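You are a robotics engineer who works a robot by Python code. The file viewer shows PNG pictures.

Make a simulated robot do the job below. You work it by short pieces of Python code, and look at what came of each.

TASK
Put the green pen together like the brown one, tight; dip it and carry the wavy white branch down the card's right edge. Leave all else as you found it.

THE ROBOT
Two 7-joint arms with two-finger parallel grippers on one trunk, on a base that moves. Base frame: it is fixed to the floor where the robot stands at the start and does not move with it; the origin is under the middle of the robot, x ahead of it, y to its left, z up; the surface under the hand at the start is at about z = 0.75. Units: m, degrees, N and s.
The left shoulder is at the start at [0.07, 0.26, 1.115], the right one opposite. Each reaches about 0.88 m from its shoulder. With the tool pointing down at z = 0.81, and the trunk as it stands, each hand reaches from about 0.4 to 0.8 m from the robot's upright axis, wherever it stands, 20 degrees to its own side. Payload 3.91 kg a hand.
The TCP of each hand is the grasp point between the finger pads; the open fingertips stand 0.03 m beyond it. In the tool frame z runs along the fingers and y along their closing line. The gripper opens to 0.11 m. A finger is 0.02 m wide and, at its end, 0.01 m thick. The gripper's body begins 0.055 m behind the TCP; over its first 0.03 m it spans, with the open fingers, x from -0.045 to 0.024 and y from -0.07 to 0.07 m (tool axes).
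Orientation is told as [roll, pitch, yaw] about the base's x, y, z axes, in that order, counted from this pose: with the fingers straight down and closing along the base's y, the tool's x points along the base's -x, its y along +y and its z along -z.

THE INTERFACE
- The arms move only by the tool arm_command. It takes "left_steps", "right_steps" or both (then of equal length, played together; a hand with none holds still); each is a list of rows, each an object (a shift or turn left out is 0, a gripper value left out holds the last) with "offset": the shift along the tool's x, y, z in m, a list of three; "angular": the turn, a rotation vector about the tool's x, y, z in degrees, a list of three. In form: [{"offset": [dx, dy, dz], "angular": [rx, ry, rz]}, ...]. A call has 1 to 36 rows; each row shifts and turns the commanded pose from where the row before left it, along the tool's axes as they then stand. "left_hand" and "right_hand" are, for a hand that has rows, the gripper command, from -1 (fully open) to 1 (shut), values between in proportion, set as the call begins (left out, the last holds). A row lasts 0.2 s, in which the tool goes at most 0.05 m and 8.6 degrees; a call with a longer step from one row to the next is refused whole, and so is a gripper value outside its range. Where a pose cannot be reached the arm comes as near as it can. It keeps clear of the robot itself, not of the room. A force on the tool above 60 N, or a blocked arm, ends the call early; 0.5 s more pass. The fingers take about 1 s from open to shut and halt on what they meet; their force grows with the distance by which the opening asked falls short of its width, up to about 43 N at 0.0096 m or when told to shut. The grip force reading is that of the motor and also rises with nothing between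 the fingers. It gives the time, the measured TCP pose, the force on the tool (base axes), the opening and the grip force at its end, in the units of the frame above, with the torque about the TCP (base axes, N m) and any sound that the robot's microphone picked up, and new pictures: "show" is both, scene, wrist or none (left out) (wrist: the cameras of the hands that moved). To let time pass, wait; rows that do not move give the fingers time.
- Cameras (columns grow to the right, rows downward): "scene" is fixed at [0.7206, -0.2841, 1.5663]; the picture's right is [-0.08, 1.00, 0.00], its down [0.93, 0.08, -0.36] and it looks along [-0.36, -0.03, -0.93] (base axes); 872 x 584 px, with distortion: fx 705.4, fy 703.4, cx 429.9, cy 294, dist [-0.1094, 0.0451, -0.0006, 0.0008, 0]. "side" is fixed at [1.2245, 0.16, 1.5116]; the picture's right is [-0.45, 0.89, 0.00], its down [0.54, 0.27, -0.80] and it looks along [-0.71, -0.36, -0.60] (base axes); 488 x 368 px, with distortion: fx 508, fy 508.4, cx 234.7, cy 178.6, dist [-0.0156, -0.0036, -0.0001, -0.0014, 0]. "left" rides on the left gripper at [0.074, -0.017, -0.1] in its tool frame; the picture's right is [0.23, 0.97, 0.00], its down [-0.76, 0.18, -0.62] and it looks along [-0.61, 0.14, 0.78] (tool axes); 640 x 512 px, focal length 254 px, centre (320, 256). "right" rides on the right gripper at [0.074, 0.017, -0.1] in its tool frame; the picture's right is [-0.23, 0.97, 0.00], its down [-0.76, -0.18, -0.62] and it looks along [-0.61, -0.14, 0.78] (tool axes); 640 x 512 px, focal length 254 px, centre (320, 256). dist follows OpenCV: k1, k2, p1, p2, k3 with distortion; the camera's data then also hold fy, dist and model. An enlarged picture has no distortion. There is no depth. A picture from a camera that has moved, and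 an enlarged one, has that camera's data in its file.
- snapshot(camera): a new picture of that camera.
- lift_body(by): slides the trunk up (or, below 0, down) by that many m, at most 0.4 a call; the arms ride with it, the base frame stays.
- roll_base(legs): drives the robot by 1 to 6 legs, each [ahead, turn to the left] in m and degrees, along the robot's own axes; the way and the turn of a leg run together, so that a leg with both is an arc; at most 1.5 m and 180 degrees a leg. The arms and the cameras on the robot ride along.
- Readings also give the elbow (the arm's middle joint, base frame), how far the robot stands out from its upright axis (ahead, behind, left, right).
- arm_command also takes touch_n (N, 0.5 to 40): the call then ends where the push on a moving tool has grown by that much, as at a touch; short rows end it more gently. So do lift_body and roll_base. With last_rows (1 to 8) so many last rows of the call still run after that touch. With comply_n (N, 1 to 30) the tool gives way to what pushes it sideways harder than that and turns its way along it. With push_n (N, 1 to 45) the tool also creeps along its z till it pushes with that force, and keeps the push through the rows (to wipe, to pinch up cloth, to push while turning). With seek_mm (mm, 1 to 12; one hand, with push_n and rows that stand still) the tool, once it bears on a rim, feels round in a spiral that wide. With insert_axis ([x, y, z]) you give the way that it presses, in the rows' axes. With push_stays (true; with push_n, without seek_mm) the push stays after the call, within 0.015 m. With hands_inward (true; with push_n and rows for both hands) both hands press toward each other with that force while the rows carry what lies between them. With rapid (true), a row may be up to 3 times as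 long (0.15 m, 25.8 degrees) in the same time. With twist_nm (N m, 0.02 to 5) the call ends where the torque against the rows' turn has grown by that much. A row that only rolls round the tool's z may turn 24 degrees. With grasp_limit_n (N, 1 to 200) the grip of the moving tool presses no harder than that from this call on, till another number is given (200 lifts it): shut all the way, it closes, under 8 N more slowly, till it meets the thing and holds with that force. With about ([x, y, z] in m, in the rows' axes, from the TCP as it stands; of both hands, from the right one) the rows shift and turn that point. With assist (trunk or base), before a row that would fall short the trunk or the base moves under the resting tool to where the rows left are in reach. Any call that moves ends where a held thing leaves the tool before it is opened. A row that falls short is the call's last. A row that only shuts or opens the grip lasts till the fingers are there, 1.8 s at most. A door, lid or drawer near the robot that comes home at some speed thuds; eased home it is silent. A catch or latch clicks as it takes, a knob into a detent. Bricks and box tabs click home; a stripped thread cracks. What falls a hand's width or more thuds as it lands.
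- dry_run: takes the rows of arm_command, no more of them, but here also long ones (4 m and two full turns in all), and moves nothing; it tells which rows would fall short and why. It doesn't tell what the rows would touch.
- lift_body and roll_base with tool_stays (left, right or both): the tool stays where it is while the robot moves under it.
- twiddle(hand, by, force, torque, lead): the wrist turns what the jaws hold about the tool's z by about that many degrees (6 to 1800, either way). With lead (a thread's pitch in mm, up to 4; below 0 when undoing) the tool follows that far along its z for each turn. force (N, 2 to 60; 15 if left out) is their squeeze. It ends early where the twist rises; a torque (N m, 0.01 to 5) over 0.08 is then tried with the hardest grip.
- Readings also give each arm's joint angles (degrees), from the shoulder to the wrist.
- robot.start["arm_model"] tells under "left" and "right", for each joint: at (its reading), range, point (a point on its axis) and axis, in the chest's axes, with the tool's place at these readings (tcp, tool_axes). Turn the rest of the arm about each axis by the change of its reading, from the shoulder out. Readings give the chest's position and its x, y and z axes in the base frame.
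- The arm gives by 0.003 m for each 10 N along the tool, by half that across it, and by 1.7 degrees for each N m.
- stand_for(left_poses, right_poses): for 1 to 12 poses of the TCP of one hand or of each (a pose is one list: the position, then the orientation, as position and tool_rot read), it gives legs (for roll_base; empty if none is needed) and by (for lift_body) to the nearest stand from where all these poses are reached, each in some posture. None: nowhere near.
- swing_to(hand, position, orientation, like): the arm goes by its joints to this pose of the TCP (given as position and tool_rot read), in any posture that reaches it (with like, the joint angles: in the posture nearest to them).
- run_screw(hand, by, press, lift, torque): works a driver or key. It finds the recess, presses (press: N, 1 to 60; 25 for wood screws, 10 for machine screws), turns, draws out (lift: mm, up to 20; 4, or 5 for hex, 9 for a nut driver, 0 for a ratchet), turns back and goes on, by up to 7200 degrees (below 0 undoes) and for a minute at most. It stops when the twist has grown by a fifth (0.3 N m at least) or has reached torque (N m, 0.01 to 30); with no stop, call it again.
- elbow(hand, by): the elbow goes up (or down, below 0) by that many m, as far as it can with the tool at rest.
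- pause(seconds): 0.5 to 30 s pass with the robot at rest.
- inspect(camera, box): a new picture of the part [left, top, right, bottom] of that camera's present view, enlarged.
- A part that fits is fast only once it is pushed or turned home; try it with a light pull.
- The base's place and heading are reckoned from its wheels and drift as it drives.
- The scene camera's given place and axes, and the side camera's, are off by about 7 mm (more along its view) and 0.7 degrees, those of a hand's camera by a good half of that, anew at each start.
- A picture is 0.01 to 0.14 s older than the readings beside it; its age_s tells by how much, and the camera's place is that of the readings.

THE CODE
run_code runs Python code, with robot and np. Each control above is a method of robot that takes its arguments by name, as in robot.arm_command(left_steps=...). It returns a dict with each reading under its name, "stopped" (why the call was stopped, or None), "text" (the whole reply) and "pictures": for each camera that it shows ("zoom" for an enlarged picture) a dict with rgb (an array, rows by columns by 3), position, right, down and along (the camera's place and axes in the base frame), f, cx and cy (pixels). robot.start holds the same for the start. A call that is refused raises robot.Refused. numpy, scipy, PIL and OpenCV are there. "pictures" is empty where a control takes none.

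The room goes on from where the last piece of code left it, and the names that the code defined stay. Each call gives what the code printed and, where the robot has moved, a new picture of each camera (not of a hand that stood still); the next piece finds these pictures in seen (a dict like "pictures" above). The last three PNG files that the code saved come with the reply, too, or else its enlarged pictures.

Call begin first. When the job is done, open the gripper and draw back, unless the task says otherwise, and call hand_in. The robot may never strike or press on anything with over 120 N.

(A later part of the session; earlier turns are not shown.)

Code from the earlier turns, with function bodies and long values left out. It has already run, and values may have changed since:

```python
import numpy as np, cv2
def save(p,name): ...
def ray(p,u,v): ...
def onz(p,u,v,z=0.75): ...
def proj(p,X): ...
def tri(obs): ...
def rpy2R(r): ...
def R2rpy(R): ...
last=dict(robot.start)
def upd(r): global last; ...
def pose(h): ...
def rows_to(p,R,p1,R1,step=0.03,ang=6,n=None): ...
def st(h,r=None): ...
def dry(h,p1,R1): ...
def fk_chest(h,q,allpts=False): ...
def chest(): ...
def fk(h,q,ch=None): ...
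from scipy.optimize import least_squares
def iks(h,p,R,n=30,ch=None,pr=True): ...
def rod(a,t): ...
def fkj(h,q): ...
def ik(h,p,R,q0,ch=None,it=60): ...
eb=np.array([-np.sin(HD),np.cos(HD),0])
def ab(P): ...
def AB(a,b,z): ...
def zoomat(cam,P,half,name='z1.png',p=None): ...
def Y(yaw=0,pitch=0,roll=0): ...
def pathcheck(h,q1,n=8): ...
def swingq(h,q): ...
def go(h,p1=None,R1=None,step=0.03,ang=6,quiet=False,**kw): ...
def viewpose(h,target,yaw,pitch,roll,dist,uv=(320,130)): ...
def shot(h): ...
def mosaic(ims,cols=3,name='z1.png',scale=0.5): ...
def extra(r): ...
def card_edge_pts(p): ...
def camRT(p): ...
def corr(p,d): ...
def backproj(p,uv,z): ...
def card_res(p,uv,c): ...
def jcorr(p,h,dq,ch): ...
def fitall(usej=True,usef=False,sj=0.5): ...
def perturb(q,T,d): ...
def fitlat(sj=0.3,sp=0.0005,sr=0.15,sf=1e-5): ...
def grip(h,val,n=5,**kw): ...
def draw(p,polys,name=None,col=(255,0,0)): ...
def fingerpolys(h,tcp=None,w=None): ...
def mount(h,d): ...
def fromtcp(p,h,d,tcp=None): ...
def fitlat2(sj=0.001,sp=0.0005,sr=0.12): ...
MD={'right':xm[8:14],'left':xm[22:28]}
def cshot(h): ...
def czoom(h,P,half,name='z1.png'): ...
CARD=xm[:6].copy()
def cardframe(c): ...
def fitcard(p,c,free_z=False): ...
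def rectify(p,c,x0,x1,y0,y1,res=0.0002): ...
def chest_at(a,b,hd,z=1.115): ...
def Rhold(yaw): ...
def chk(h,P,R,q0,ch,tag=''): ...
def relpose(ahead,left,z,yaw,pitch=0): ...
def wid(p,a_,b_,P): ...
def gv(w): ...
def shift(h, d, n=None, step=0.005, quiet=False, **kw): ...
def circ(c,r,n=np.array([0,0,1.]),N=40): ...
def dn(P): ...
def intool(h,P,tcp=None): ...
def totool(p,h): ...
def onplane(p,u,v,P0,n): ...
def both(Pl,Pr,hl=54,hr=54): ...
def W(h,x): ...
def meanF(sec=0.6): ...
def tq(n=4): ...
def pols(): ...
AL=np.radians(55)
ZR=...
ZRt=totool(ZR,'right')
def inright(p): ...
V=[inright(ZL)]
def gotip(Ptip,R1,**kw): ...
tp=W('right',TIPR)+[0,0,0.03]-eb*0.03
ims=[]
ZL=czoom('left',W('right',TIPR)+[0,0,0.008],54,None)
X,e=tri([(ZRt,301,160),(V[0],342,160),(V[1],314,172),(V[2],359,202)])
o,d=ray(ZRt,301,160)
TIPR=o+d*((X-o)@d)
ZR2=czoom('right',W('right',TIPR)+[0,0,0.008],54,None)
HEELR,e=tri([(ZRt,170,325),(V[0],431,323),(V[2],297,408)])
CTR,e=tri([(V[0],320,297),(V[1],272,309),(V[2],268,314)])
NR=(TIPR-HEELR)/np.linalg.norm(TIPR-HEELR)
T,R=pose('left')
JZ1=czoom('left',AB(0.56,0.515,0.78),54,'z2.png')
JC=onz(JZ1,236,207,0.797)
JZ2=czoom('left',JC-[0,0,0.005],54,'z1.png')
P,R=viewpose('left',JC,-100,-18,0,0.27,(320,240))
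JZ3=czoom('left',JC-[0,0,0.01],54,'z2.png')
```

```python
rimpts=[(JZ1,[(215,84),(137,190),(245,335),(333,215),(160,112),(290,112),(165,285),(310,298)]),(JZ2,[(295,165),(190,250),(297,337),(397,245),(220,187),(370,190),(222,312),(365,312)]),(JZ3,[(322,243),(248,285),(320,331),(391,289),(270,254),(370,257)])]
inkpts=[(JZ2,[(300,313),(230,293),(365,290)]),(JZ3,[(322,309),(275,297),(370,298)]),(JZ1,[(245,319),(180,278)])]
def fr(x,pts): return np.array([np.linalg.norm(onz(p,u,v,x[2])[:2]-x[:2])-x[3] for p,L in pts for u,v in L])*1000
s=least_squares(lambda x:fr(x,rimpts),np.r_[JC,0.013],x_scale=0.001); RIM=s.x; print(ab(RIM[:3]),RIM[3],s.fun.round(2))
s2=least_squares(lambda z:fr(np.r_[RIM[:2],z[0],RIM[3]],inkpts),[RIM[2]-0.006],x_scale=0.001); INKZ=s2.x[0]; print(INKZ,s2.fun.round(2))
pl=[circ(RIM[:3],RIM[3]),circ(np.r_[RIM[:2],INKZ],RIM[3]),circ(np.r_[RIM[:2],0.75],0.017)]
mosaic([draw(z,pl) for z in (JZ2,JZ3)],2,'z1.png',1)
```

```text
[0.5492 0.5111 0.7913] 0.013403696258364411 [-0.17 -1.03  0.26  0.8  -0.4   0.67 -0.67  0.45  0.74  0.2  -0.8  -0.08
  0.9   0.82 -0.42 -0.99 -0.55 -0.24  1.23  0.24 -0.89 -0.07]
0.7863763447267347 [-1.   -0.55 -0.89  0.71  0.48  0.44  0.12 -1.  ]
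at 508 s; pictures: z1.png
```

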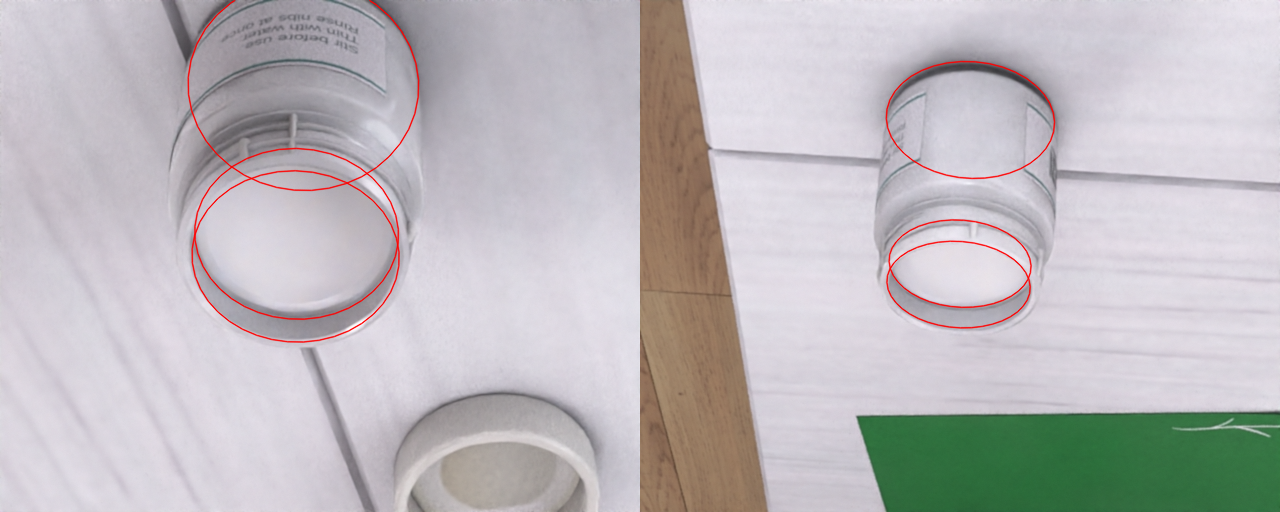

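```python
r=go('left',AB(0.55,0.72,0.96),Y(-80,-15))
r=gotip(AB(0.62,0.27,0.88),Y(225,0))
r=gotip(AB(0.62,0.275,0.86),Y(259,0))
p=cshot('right'); c,e=fitcard(p,CARD,True); print(c,e,ab(np.r_[c[:2],0]),np.degrees(c[2])+55)
C1=c
r=gotip(AB(0.625,0.20,0.80),Y(259,0))
p=cshot('right'); c,e=fitcard(p,C1,True); print(c,e,ab(np.r_[c[:2],0]),np.degrees(c[2])+55)
C2=c
o,rt,up=cardframe(c)
z=czoom('right',o+rt*0.083+up*0.0,125,'z2.png')
im=rectify(z,c,0.05,0.095,-0.072,0.072,0.00015); save(im,'z1.png')
```

```text
left ab [0.5496 0.7174 0.9599] rpy [0.0, -15.0, -134.8] F [-0.9, 0.5, 0.4] w 0.1097 J [ 117   48 -112  101  -72   26   55] 
right ab [0.5934 0.2464 0.9243] rpy [-0.3, 0.1, 170.2] F [0.6, 0.2, -0.4] w 0.0125 J [ 123   17 -126  112  -55   20  -34] 
right ab [0.6137 0.2403 0.9052] rpy [0.0, -0.1, -156.1] F [-0.5, 0.4, 0.2] w 0.0125 J [ 120   17 -127  108  -55   19  -71] 
[ 0.6063 -0.3136 -0.8034  0.1345  0.1807  0.7488] 0.15341735341656554 [0.6047 0.3168 0.    ] 8.969500535809068
right ab [0.6161 0.1662 0.8476] rpy [0.1, 0.1, -156.4] F [0.3, -0.1, -0.6] w 0.0125 J [ 112   29 -127  112  -60    9  -80] 
[ 0.6076 -0.3149 -0.8085  0.1345  0.1807  0.7509] 0.08912309679267004 [0.6065 0.3171 0.    ] 8.674888598424495
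at 514 s; pictures: scene, right, left, side, z2.png, z1.png
```

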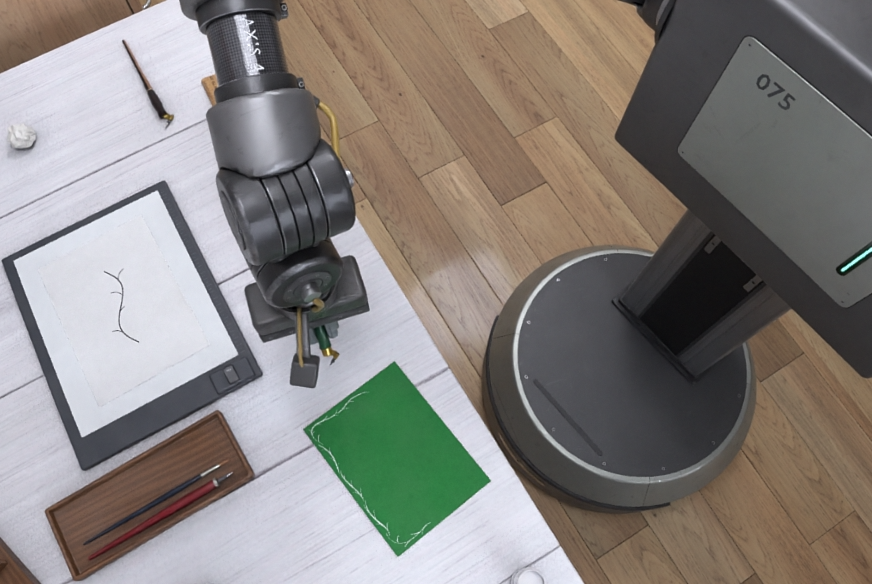

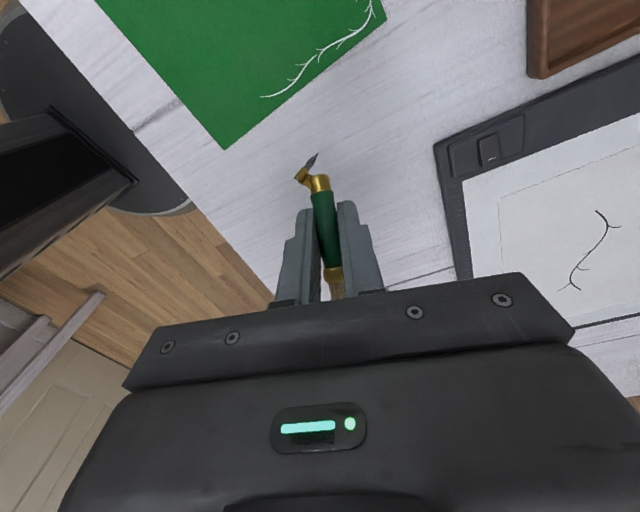

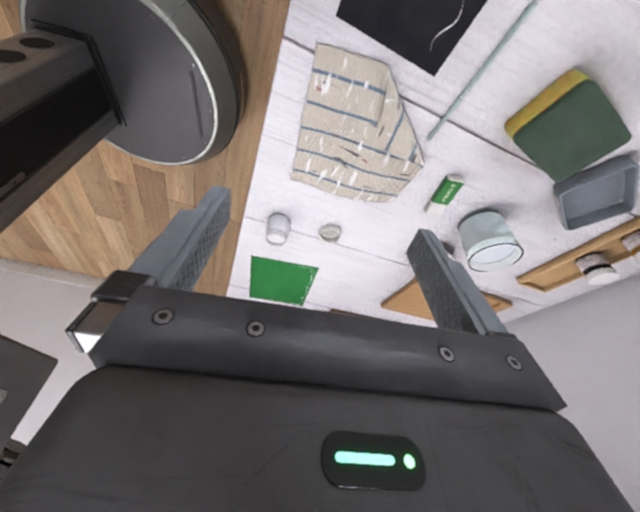

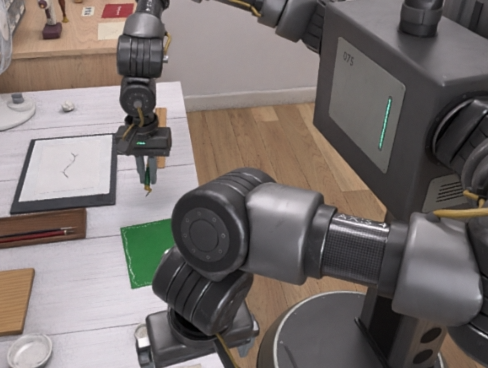

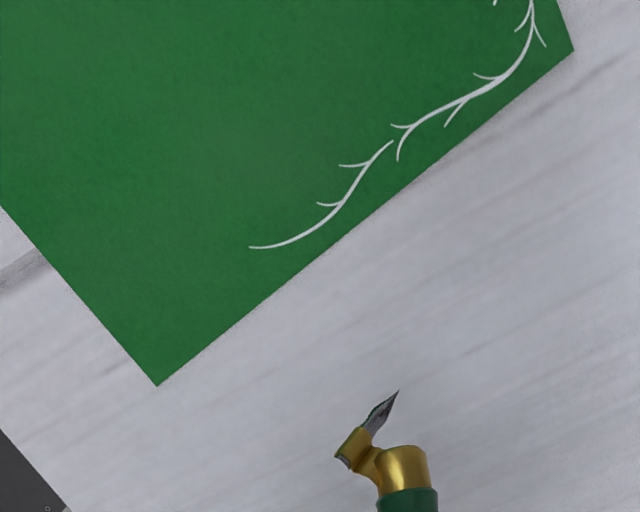

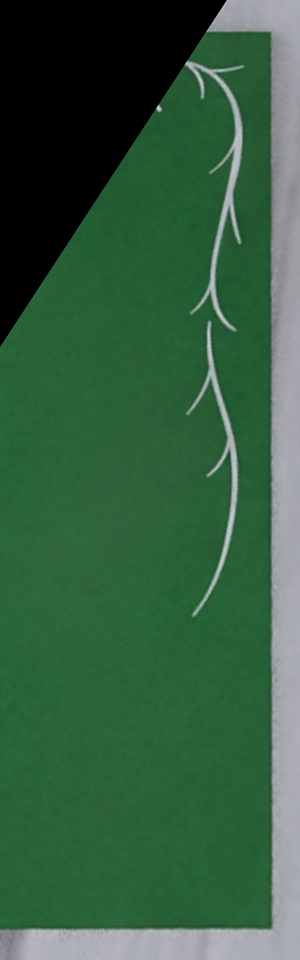

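```python
CARD=(C1+C2)/2; CARD[5]=0.750
def CW(x,y,z=0,c=None):
    o,rt,up=cardframe(CARD if c is None else c); return o+rt*x+up*y+np.array([0,0,z])
RW=Y(259,0)
r=gotip(CW(0.115,-0.02,0.015),RW)
r=gotip(CW(0.115,-0.02,0.005),RW,step=0.005)
print(W('right',TIPR)[2],meanF(1.0)[1])
def tipzoom(name=None,half=54):
    T,R=np.zeros(3),np.eye(3); p=fromtcp(dict(f=254.5,cx=320,cy=256),'right',MD['right'],(T,R)); u,v=proj(p,TIPR)
    u=int(round(u));v=int(round(v))
    z=robot.inspect(camera='right',box=[u-half,v-int(half*0.8),u+half,v+int(half*0.8)])['pictures']['zoom']; z['tcp']=pose('right'); z=fromtcp(z,'right',MD['right'])
    if name: save(z,name)
    return z
Z0=tipzoom()
r=shift('right',[0,0,-0.009],n=30,touch_n=1.0)
print('tip z',W('right',TIPR)[2],meanF(1.0)[1])
Z1_=tipzoom()
mosaic([Z0,Z1_],2,'z1.png',1)
```

```text
right ab [0.5925 0.1661 0.8097] rpy [0.0, 0.0, -155.9] F [-0.7, -1.1, -0.3] w 0.0125 J [ 107   29 -127  115  -58    2  -77] 
right ab [0.5951 0.1663 0.8018] rpy [0.1, 0.0, -155.9] F [0.1, -0.1, -0.1] w 0.0125 J [ 105   30 -124  114  -60    1  -78] 
0.7560311641517102 [-0.09 -0.27 -0.46]
right ab [0.5951 0.1667 0.7972] rpy [0.1, 0.0, -155.8] F [0.0, 0.3, 0.9] w 0.0125 stopped in row 19 (right hand): the force on the tool changed by as much as was asked; the commanded pose now lies on the row's line, as far along as the tool got
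   > stopped in row 19 (right hand): the force on the tool changed by as much as was asked; the commanded pose now lies on the row's line, as far along as the tool got
tip z 0.7514311641517103 [-0.02  0.03  0.6 ]
at 522 s; pictures: scene, right, side, z1.png
```

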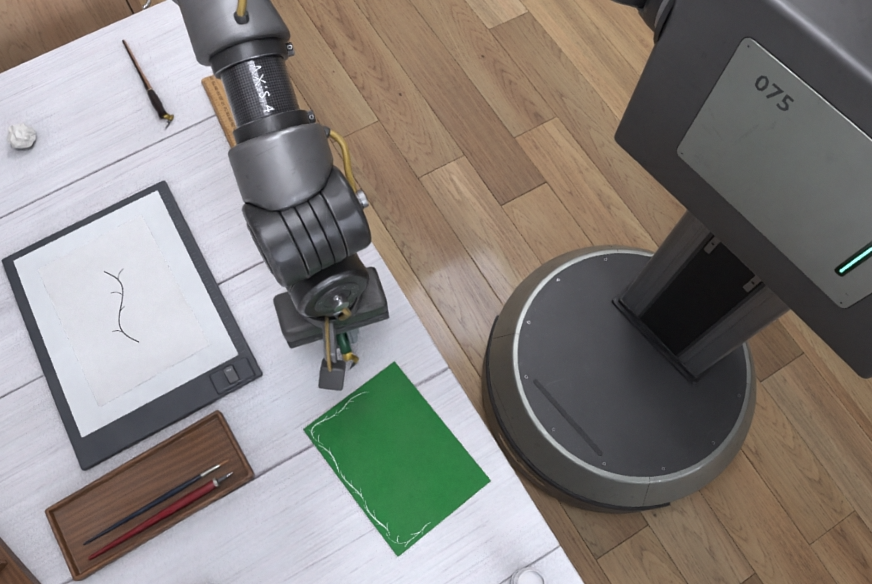

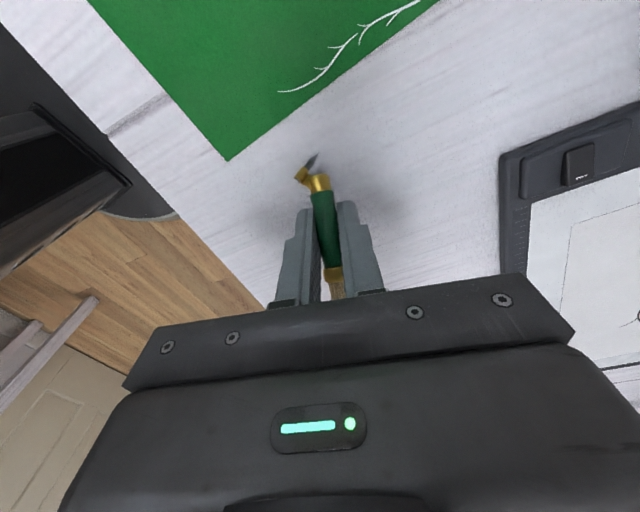

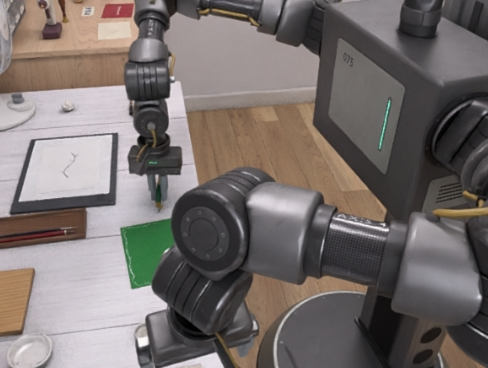

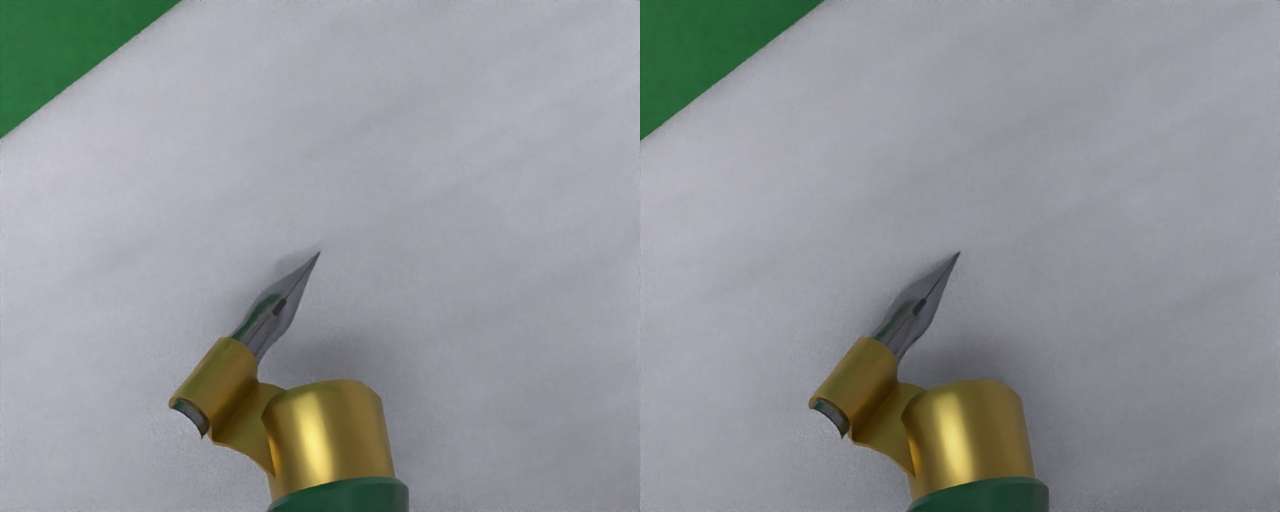

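```python
from scipy.interpolate import CubicSpline
KY=np.array([-19.5,-27.0,-46.5,-62.5]); 
def wave(n):
    cs=CubicSpline([19.6,27.5,37,46.5,55,62.5],[79.5,76.8,80.7,85.0,82.8,78.0],bc_type=((1,-0.62),(1,-0.75)))
    y=np.linspace(19.6,62.5,400); P=np.c_[cs(y),-y]; s=np.r_[0,np.cumsum(np.linalg.norm(np.diff(P,axis=0),axis=1))]
    t=np.linspace(0,s[-1],n+1); return np.c_[np.interp(t,s,P[:,0]),np.interp(t,s,P[:,1])]/1000
def wrows(Pc,dz=None):
    T,R=pose('right'); o,rt,up=cardframe(CARD); D=np.diff(Pc,axis=0)
    return [{'offset':[float(x) for x in R.T@(rt*d[0]+up*d[1]+np.array([0,0,0 if dz is None else dz[i]]))]} for i,d in enumerate(D)]
def tip_on_card(p=None):
    # the nib's tip in the card's own frame, from the right camera alone
    p=p or cshot('right'); c,e=fitcard(p,CARD,True); o,rt,up=cardframe(c); t=p['tcp'][0]+p['tcp'][1]@TIPR-o
    return np.array([t@rt,t@up,t[2]])*1000
Pc=wave(24); rows=wrows(Pc); t0=tip_on_card(); print(t0)
for k in range(0,24,4):
    r=upd(robot.arm_command(right_steps=rows[k:k+4],touch_n=4)); extra(r); f0=r['right_ft_force']
    f=meanF(0.6)[1]; t=tip_on_card()
    print(k+4,'plan',((Pc[k+4]-Pc[0])*1000).round(1),'seen',(t-t0).round(1),'z',round(W('right',TIPR)[2],4),'F',ab(f).round(2),f0)
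    if r['stopped']: break
tipzoom('z1.png');
```

```text
[ 129.0078  -92.6264 -150.8729]
4 plan [-2.7 -7.3] seen [0.2 0.2 0. ] z 0.7494 F [0.1  0.06 0.57] [0.0, -0.3, 1.1]
8 plan [ -0.4 -14.7] seen [0.1 0.1 0. ] z 0.7491 F [ 0.41 -0.25 -0.02] [0.4, -0.6, 0.5]
12 plan [  3.6 -21.5] seen [ 0.3  0.5 -0. ] z 0.7498 F [0.04 0.08 0.48] [-0.6, 0.4, 0.5]
16 plan [  5.5 -29. ] seen [ 0.1  0.1 -0. ] z 0.7505 F [ 0.02 -0.13  0.43] [-1.0, -0.1, -0.4]
20 plan [  2.8 -36.3] seen [0.2 0.2 0. ] z 0.751 F [-0.2  -0.09  0.29] [0.5, 0.1, 0.5]
24 plan [ -1.5 -42.9] seen [0.1 0.2 0. ] z 0.7504 F [ 0.21 -0.01  0.34] [-0.3, -0.4, 0.5]
at 533 s; pictures: scene, right, side, z1.png
```

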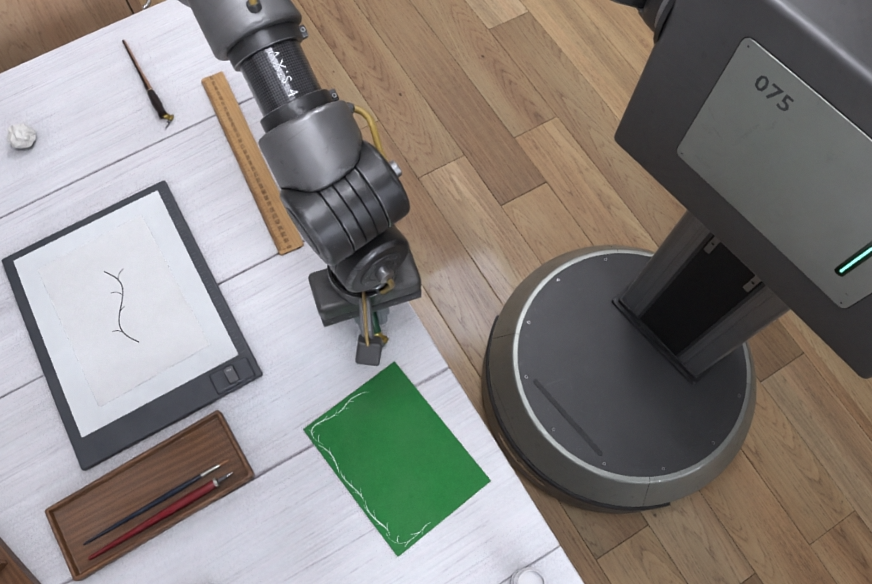

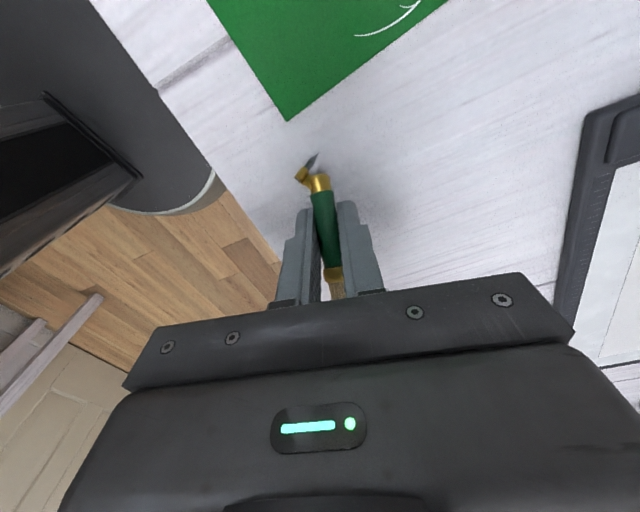

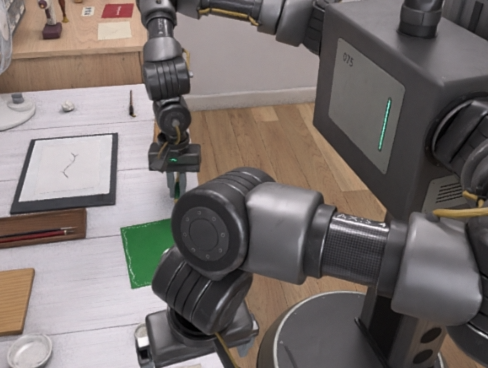

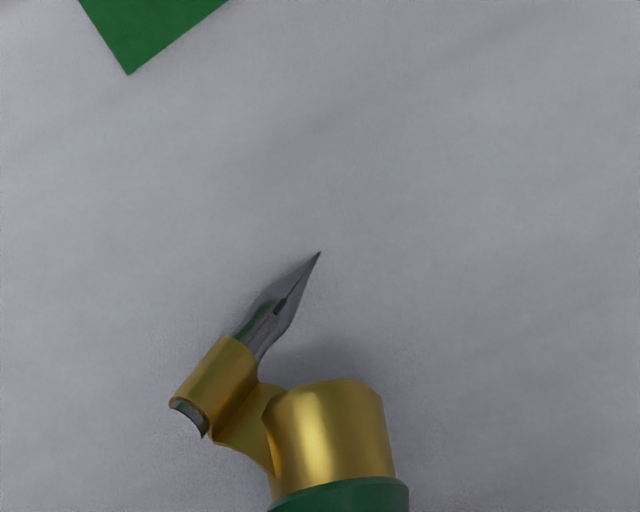

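```python
def tip_on_card(h=0.0,p=None):
    # tip in the card's frame, given its height h over the card's face
    p=p or cshot('right'); t=p['tcp'][0]+p['tcp'][1]@TIPR; c0_=CARD.copy(); c0_[5]=t[2]-h
    c,e=fitcard(p,c0_,False); o,rt,up=cardframe(c); t=t-o
    return np.array([t@rt,t@up,e/1000])*1000
print(tip_on_card(-0.0003))
for i in range(4):
    r=shift('right',[0,0,-0.0003],n=1,quiet=True); f=meanF(1.0)[1]; print(round(0.3*(i+1),1),ab(f).round(2),round(W('right',TIPR)[2],4))
    if f[2]>2.0: break
dd=0.3*(i+1)
Z2_=tipzoom()
for i in range(8):
    r=shift('right',[0,0,0.0004],n=1,quiet=True); f=meanF(1.0)[1]; dd-=0.4; print(round(dd,1),ab(f).round(2),round(W('right',TIPR)[2],4))
mosaic([Z2_,tipzoom()],2,'z1.png',1)
```

```text
[113.2596 -61.3052   0.0558]
0.3 [0.2  0.16 0.18] 0.7504
0.6 [ 0.36 -0.17  0.31] 0.7504
0.9 [ 0.11 -0.81  2.63] 0.7502
0.5 [-0.01 -0.4   0.83] 0.7503
0.1 [-0.24 -0.28  0.85] 0.7503
-0.3 [-0.18  0.19  0.68] 0.7499
-0.7 [-0.07  0.01 -0.34] 0.7508
-1.1 [-0.16  0.16 -0.15] 0.7508
-1.5 [ 0.04  0.01 -0.37] 0.7521
-1.9 [-0.05 -0.   -0.61] 0.752
-2.3 [ 0.26 -0.06 -0.4 ] 0.7524
at 548 s; pictures: scene, side, z1.png
```

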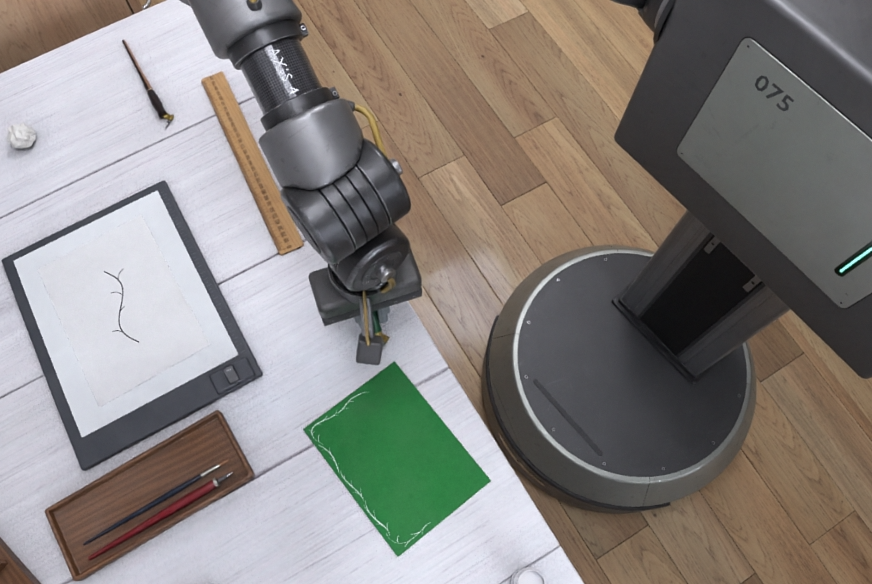

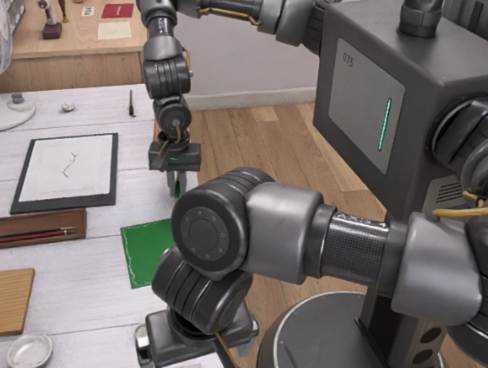

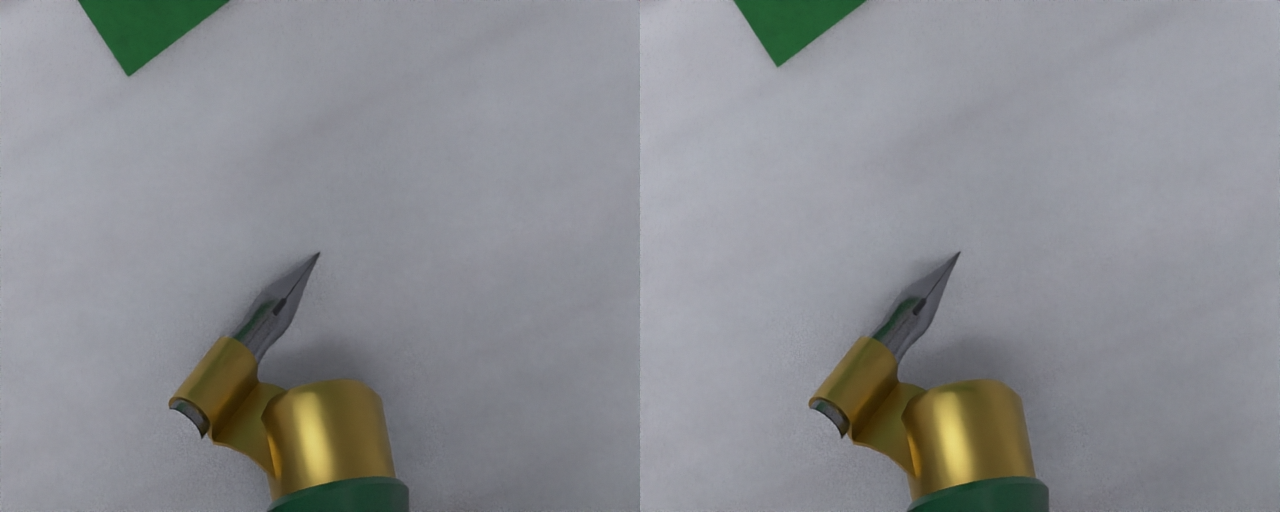

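```python
r=shift('right',[0,0,0.006],n=2,quiet=True)
r=gotip(CW(0.108,-0.0196,0.008),RW,quiet=True,step=0.015)
r=gotip(CW(0.108,-0.0196,0.004),RW,quiet=True)
t_pre=tip_on_card(W('right',TIPR)[2]-0.7508); print('hover',t_pre)
r=shift('right',[0,0,-0.008],n=27,touch_n=1.0)
t0=tip_on_card(-0.0003); print('touch',t0,meanF()[1])
Pc=wave(24); rows=wrows(Pc)
for k in range(0,24,6):
    r=upd(robot.arm_command(right_steps=rows[k:k+6],push_n=1.0)); extra(r); f0=r['right_ft_force']
    f=meanF(0.6)[1]; t=tip_on_card(-0.0003)
    print(k+6,r['clock'],'plan',((Pc[k+6]-Pc[0])*1000).round(1),'seen',(t-t0).round(1),'z',round(W('right',TIPR)[2],4),'F',ab(f).round(2),f0)
    if r['stopped']: break
tipzoom('z1.png')
r=shift('right',[0,0,0.008],n=2)
```

```text
hover [107.9807 -18.6867   0.0672]
right ab [0.5938 0.1733 0.7951] rpy [0.0, 0.0, -156.3] F [-1.3, 0.0, 1.4] w 0.0125 stopped in row 19 (right hand): the force on the tool changed by as much as was asked; the commanded pose now lies on the row's line, as far along as the tool got
   > stopped in row 19 (right hand): the force on the tool changed by as much as was asked; the commanded pose now lies on the row's line, as far along as the tool got
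touch [108.3094 -18.5011   0.0678] [-0.24 -0.16  0.93]
6 556.7 plan [ -2.  -11.2] seen [ -2.1 -10.8   0. ] z 0.7496 F [-0.07  0.66  0.44] [0.6, -0.6, 1.1]
12 558.9 plan [  3.6 -21.5] seen [  3.7 -21.5  -0. ] z 0.7492 F [-0.09  0.14  0.57] [0.2, -0.2, 0.7]
18 561.1 plan [  4.5 -32.8] seen [  4.6 -32.5  -0. ] z 0.75 F [0.03 0.02 0.33] [0.3, -0.3, -0.2]
24 563.4 plan [ -1.5 -42.9] seen [ -1.9 -42.7  -0. ] z 0.749 F [ 0.24 -0.24  0.5 ] [0.9, -0.8, 0.7]
right ab [0.5524 0.169  0.8032] rpy [0.1, 0.0, -156.3] F [-0.6, -0.2, -0.3] w 0.0124
at 565 s; pictures: scene, right, side, z1.png
```

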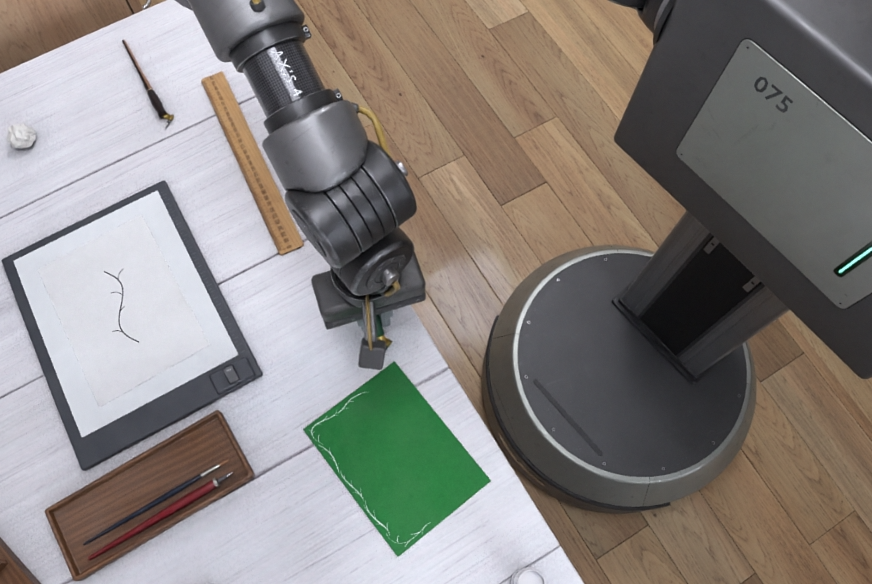

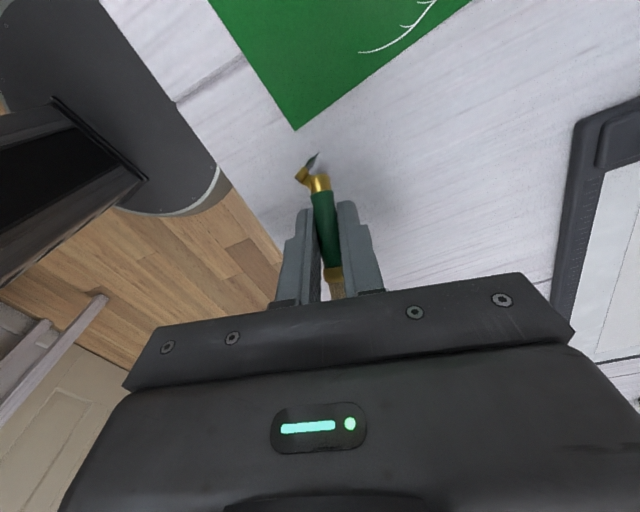

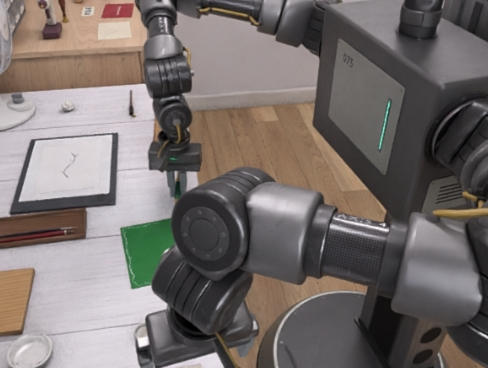

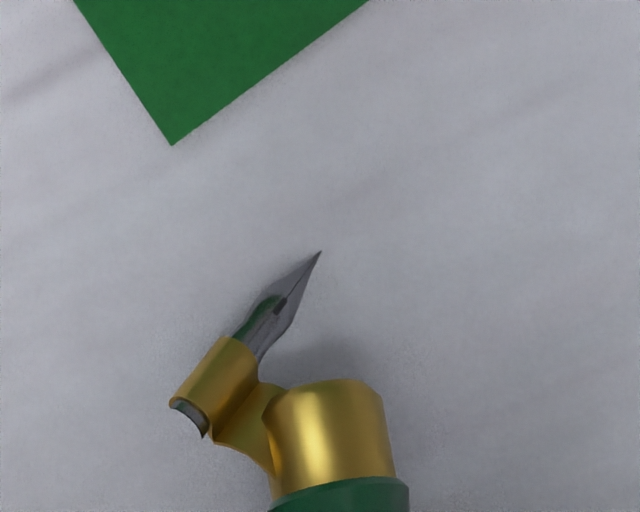

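```python
PPR=np.array([np.sin(AL+0.04),0,np.cos(AL+0.04)]); CT=np.array([CTR[0],0.0,CTR[2]])+[0,0.001,0]
def cyl(c0,c1,r,n=6): 
    return np.array([x for s in np.linspace(0,1,n) for x in circ(c0+(c1-c0)*s,r,c1-c0,16)])
body=np.vstack([cyl(CT,CT-PPR*0.009,0.0063),cyl(CT-PPR*0.009,CT-PPR*0.04,0.0072),cyl(TIPR-NR*0.0138,TIPR-NR*0.025,0.0028),
  np.array([[x,y,z] for x in np.linspace(-.01,.01,5) for y in np.linspace(-.017,.017,7) for z in(0.03,0.02,0.01)])])
nibp=cyl(TIPR-NR*0.006,TIPR-NR*0.014,0.0025)
def Rdip(w,yaw):
    g=NR*w+PPR*(1-w); g/=np.linalg.norm(g); h=np.array([0,0,1.])-g*g[2]; h/=np.linalg.norm(h)
    hw=np.array([np.cos(np.radians(yaw-55)),np.sin(np.radians(yaw-55)),0]); gw=np.array([0,0,-1.])
    return np.c_[hw,np.cross(gw,hw),gw]@np.c_[h,np.cross(g,h),g].T
def clear(R,off,depth):
    P=(np.vstack([body,nibp])-TIPR)@R.T+np.r_[off,-depth]; rr=np.linalg.norm(P[:,:2],axis=1); hz=P[:,2]-(RIM[2]-INKZ)
    dr=np.maximum(np.maximum(RIM[3]-rr,rr-0.018),0); return np.sqrt(dr**2+np.maximum(hz,0)**2).min(), P[:len(body),2].min()
for w in(0.3,0.45,0.6,0.75):
    R=Rdip(w,70); best=max(((clear(R,[x,y],0.0095),x,y) for x in np.arange(-.01,.0101,.001) for y in np.arange(-.01,.0101,.001)),key=lambda t:t[0][0])
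    print(w,'nib tilt',round(np.degrees(np.arccos(-(R@NR)[2]))),'clear',np.round(best[0],4),'off',np.round(best[1:],3),R2rpy(R).round(0),'cam h',round((R@(np.array([.08,.015,-.104])-TIPR))[2],3))
RD=Rdip(0.55,70); chk('right',np.r_[RIM[:2],INKZ-0.0095]-RD@TIPR,RD,[76,13,-87,107,-56,-33,111],None);
```

```text
0.3 nib tilt 36 clear [ 0.0027 -0.    ] off [0.004 0.003] [-15. -46.  36.] cam h 0.065
0.45 nib tilt 28 clear [0.0035 0.0014] off [0.002 0.001] [-21. -39.  46.] cam h 0.076
0.6 nib tilt 20 clear [0.0031 0.0019] off [ 0.001 -0.002] [-26. -32.  58.] cam h 0.085
0.75 nib tilt 12 clear [0.0023 0.0005] off [ 0.001 -0.005] [-30. -25.  69.] cam h 0.093
 right [ 78.   6. -90. 107. -55. -35.  83.] err 0.0 0.0 margin 29 elbow [0.57 0.12 1.03]
at 565 s; pictures: none, as the robot has not moved
```

```python
RD=Rdip(0.53,70); best=max(((clear(RD,[x,y],0.0095),x,y) for x in np.arange(-.006,.0061,.0005) for y in np.arange(-.006,.0061,.0005)),key=lambda t:t[0][0]); print(best); OFF=np.array(best[1:])
r=gotip(AB(0.57,0.22,0.86),RW,quiet=True)
r=gotip(AB(0.58,0.30,0.88),Y(185,-5),quiet=True)
r=gotip(AB(0.57,0.42,0.87),RD); print(ab(np.array(last['right_elbow'])))
r=gotip(np.r_[RIM[:2]+OFF,RIM[2]+0.035],RD)
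r=gotip(np.r_[RIM[:2]+OFF,RIM[2]+0.010],RD,step=0.008)
def dipview(name='z1.png'):
    ZL=czoom('left',RIM[:3]+[0,0,0.005],54,None); ZR=czoom('right',RIM[:3],54,None); t=W('right',TIPR)
    pl=[circ(RIM[:3],RIM[3]),[t,np.r_[t[:2],INKZ]]]
    mosaic([draw(ZL,pl),draw(ZR,pl)],2,name,1); mosaic([ZL,ZR],2,'z2.png',1); return ZL,ZR
DL,DR=dipview()
```

```text
((np.float64(0.0033066118081416023), np.float64(0.002002575384271876)), np.float64(0.001000000000000006), np.float64(-0.0004999999999999952))
right ab [0.5547 0.418  0.9254] rpy [-23.8, -35.7, 52.1] F [0.3, 0.0, 0.1] w 0.0124 J [ 96  20 -94 122 -52 -24  97] 
[0.5804 0.0322 1.1491]
right ab [0.5316 0.5111 0.881 ] rpy [-23.8, -35.6, 52.1] F [-0.1, -0.9, -0.3] w 0.0124 J [ 91   5 -96 110 -51 -30  96] 
right ab [0.5329 0.5096 0.8572] rpy [-23.9, -35.6, 52.5] F [0.3, 0.8, -0.5] w 0.0124 J [ 89   5 -99 109 -47 -30  93]
at 576 s; pictures: scene, right, side, z1.png, z2.png
```

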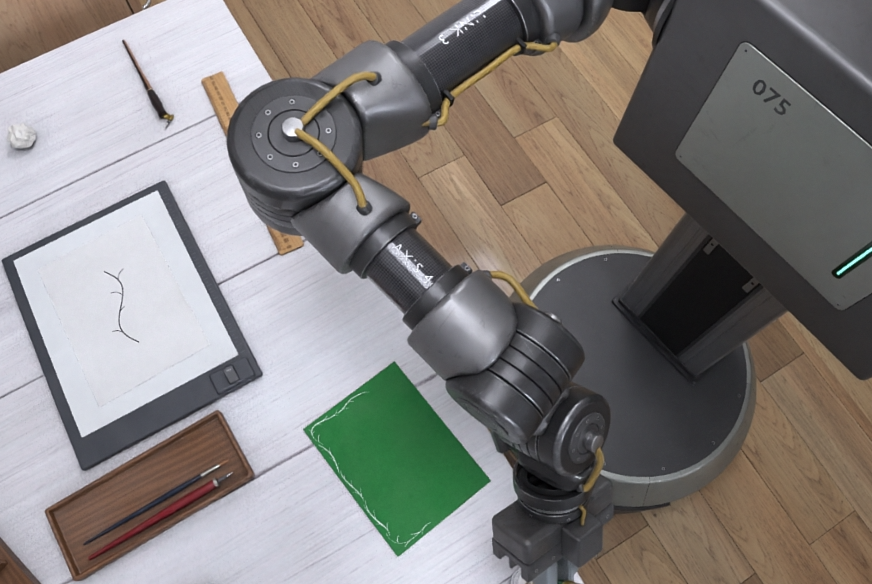

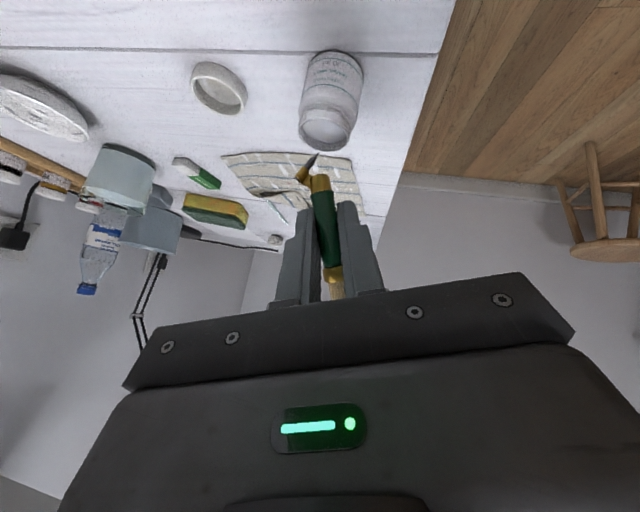

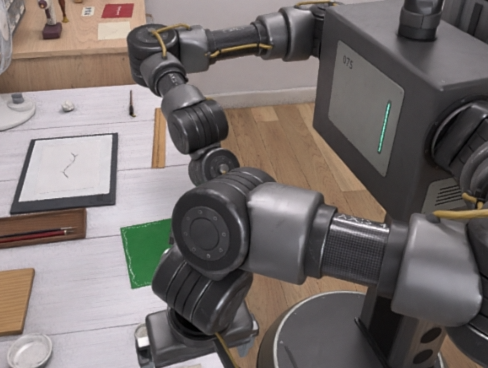

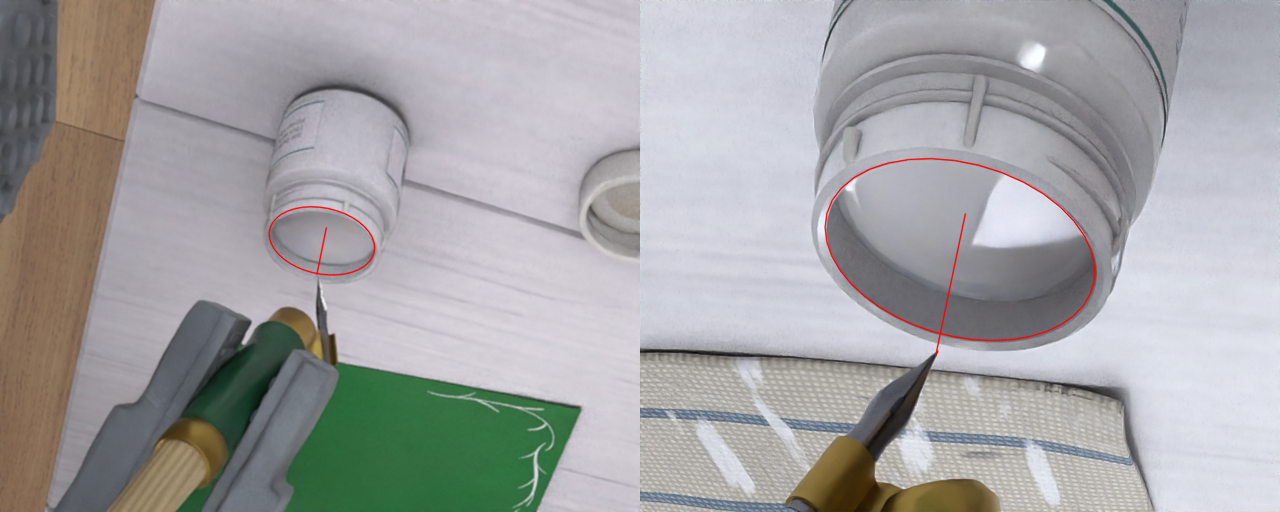

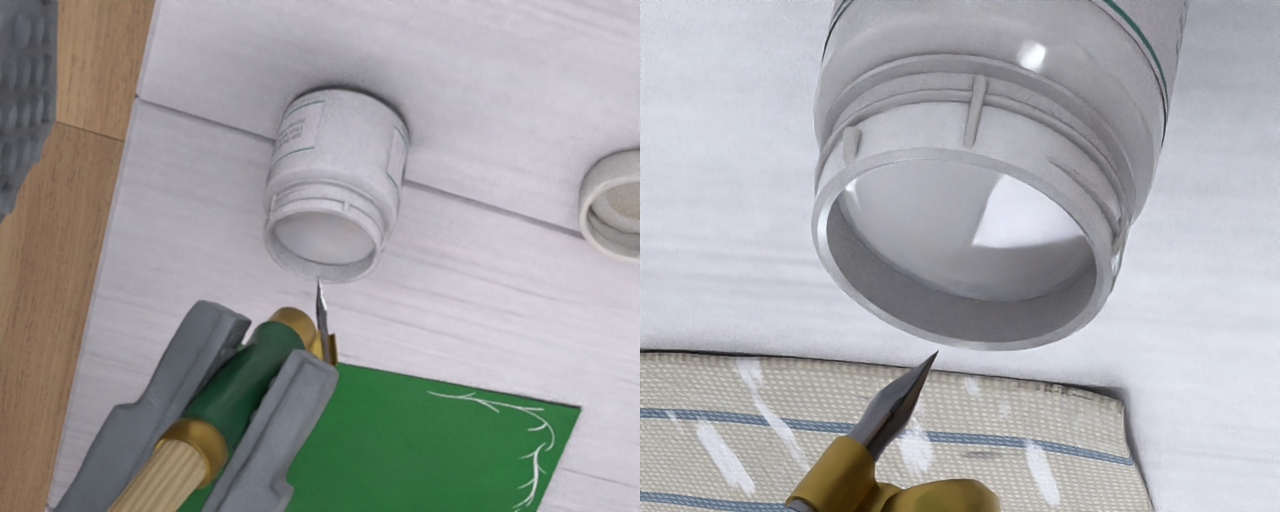

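```python
t=W('right',TIPR); print(t[2])
r=shift('right',[0,0,INKZ-0.007-t[2]],step=0.0025,touch_n=2.5)
print('depth',INKZ-W('right',TIPR)[2], (W('right',TIPR)[:2]-RIM[:2]-OFF)*1000)
DL,DR=dipview()
```

```text
0.802052553896434
right ab [0.5346 0.51   0.8345] rpy [-23.7, -35.6, 52.7] F [-0.3, -0.1, -0.6] w 0.0124 
depth 0.007070122339178919 [ 0.5309 -0.7666]
at 579 s; pictures: scene, right, side, z1.png, z2.png
```

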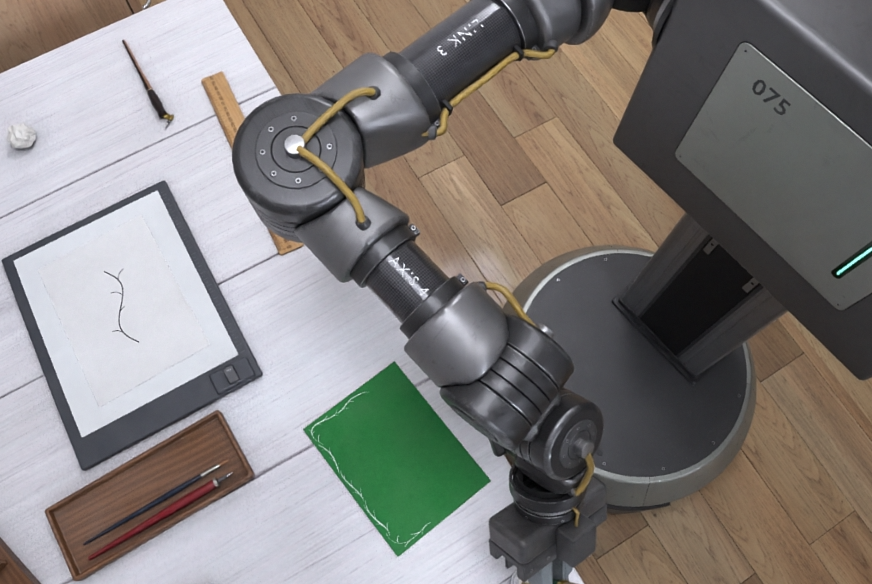

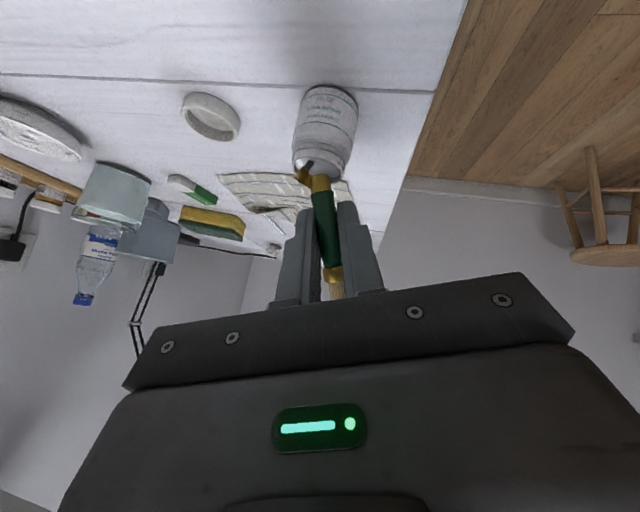

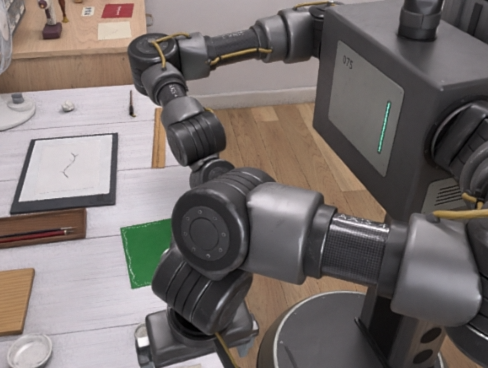

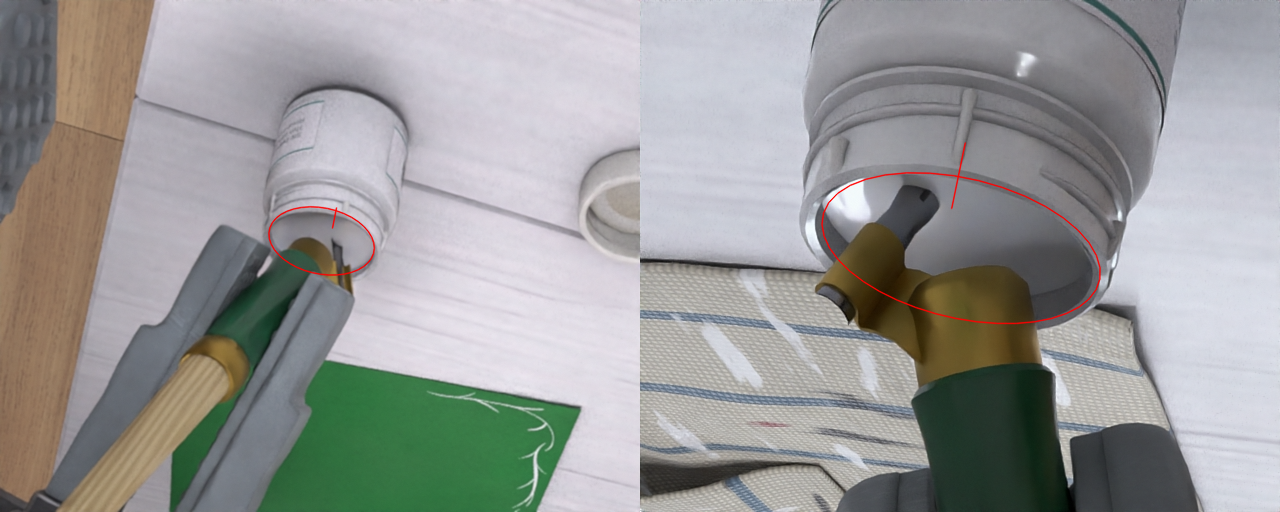

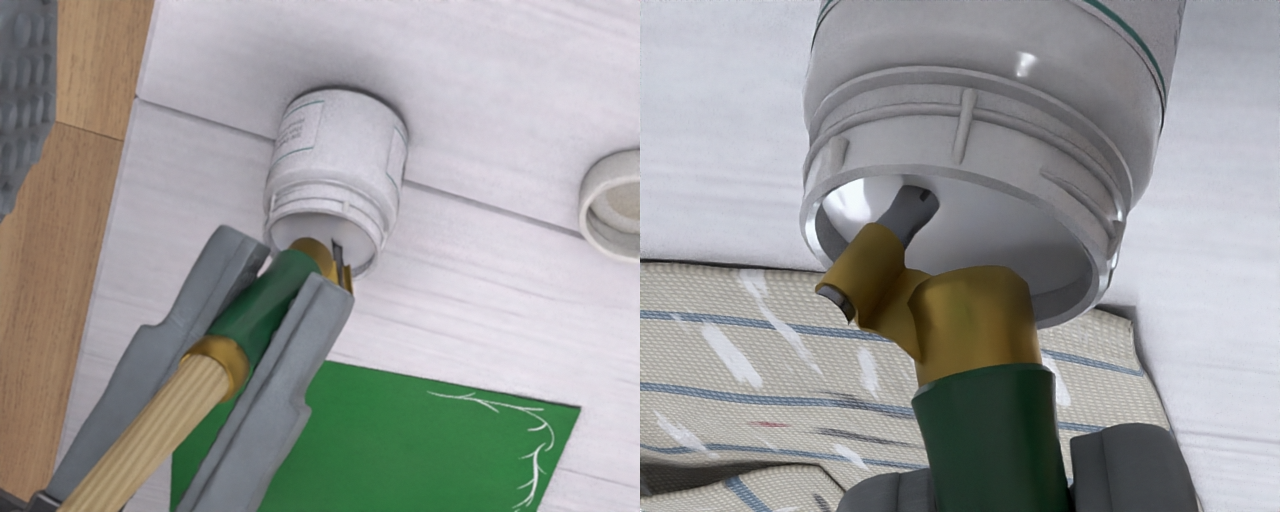

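```python
r=shift('right',[0,0,-0.002],n=2,touch_n=2.5)
r=upd(robot.pause(seconds=0.7)); extra(r)
Zin=tipzoom()
r=shift('right',[0,0,0.026],step=0.002)
r=upd(robot.pause(seconds=1.0)); extra(r)
Zout=tipzoom(); mosaic([Zin,Zout],2,'z1.png',1)
```

```text
right ab [0.5337 0.5092 0.8336] rpy [-23.8, -35.7, 52.6] F [0.0, -0.1, -0.4] w 0.0124 
   > left_mean force: [-0.04, -0.07, 0.11]
   > right_mean force: [0.1, -0.11, -0.24]
right ab [0.533  0.5088 0.8593] rpy [-23.8, -35.7, 52.7] F [-0.2, -0.7, -0.2] w 0.0124 
   > left_mean force: [-0.11, 0.02, 0.02]
   > right_mean force: [0.12, 0.05, -0.39]
at 584 s; pictures: scene, right, side, z1.png
```

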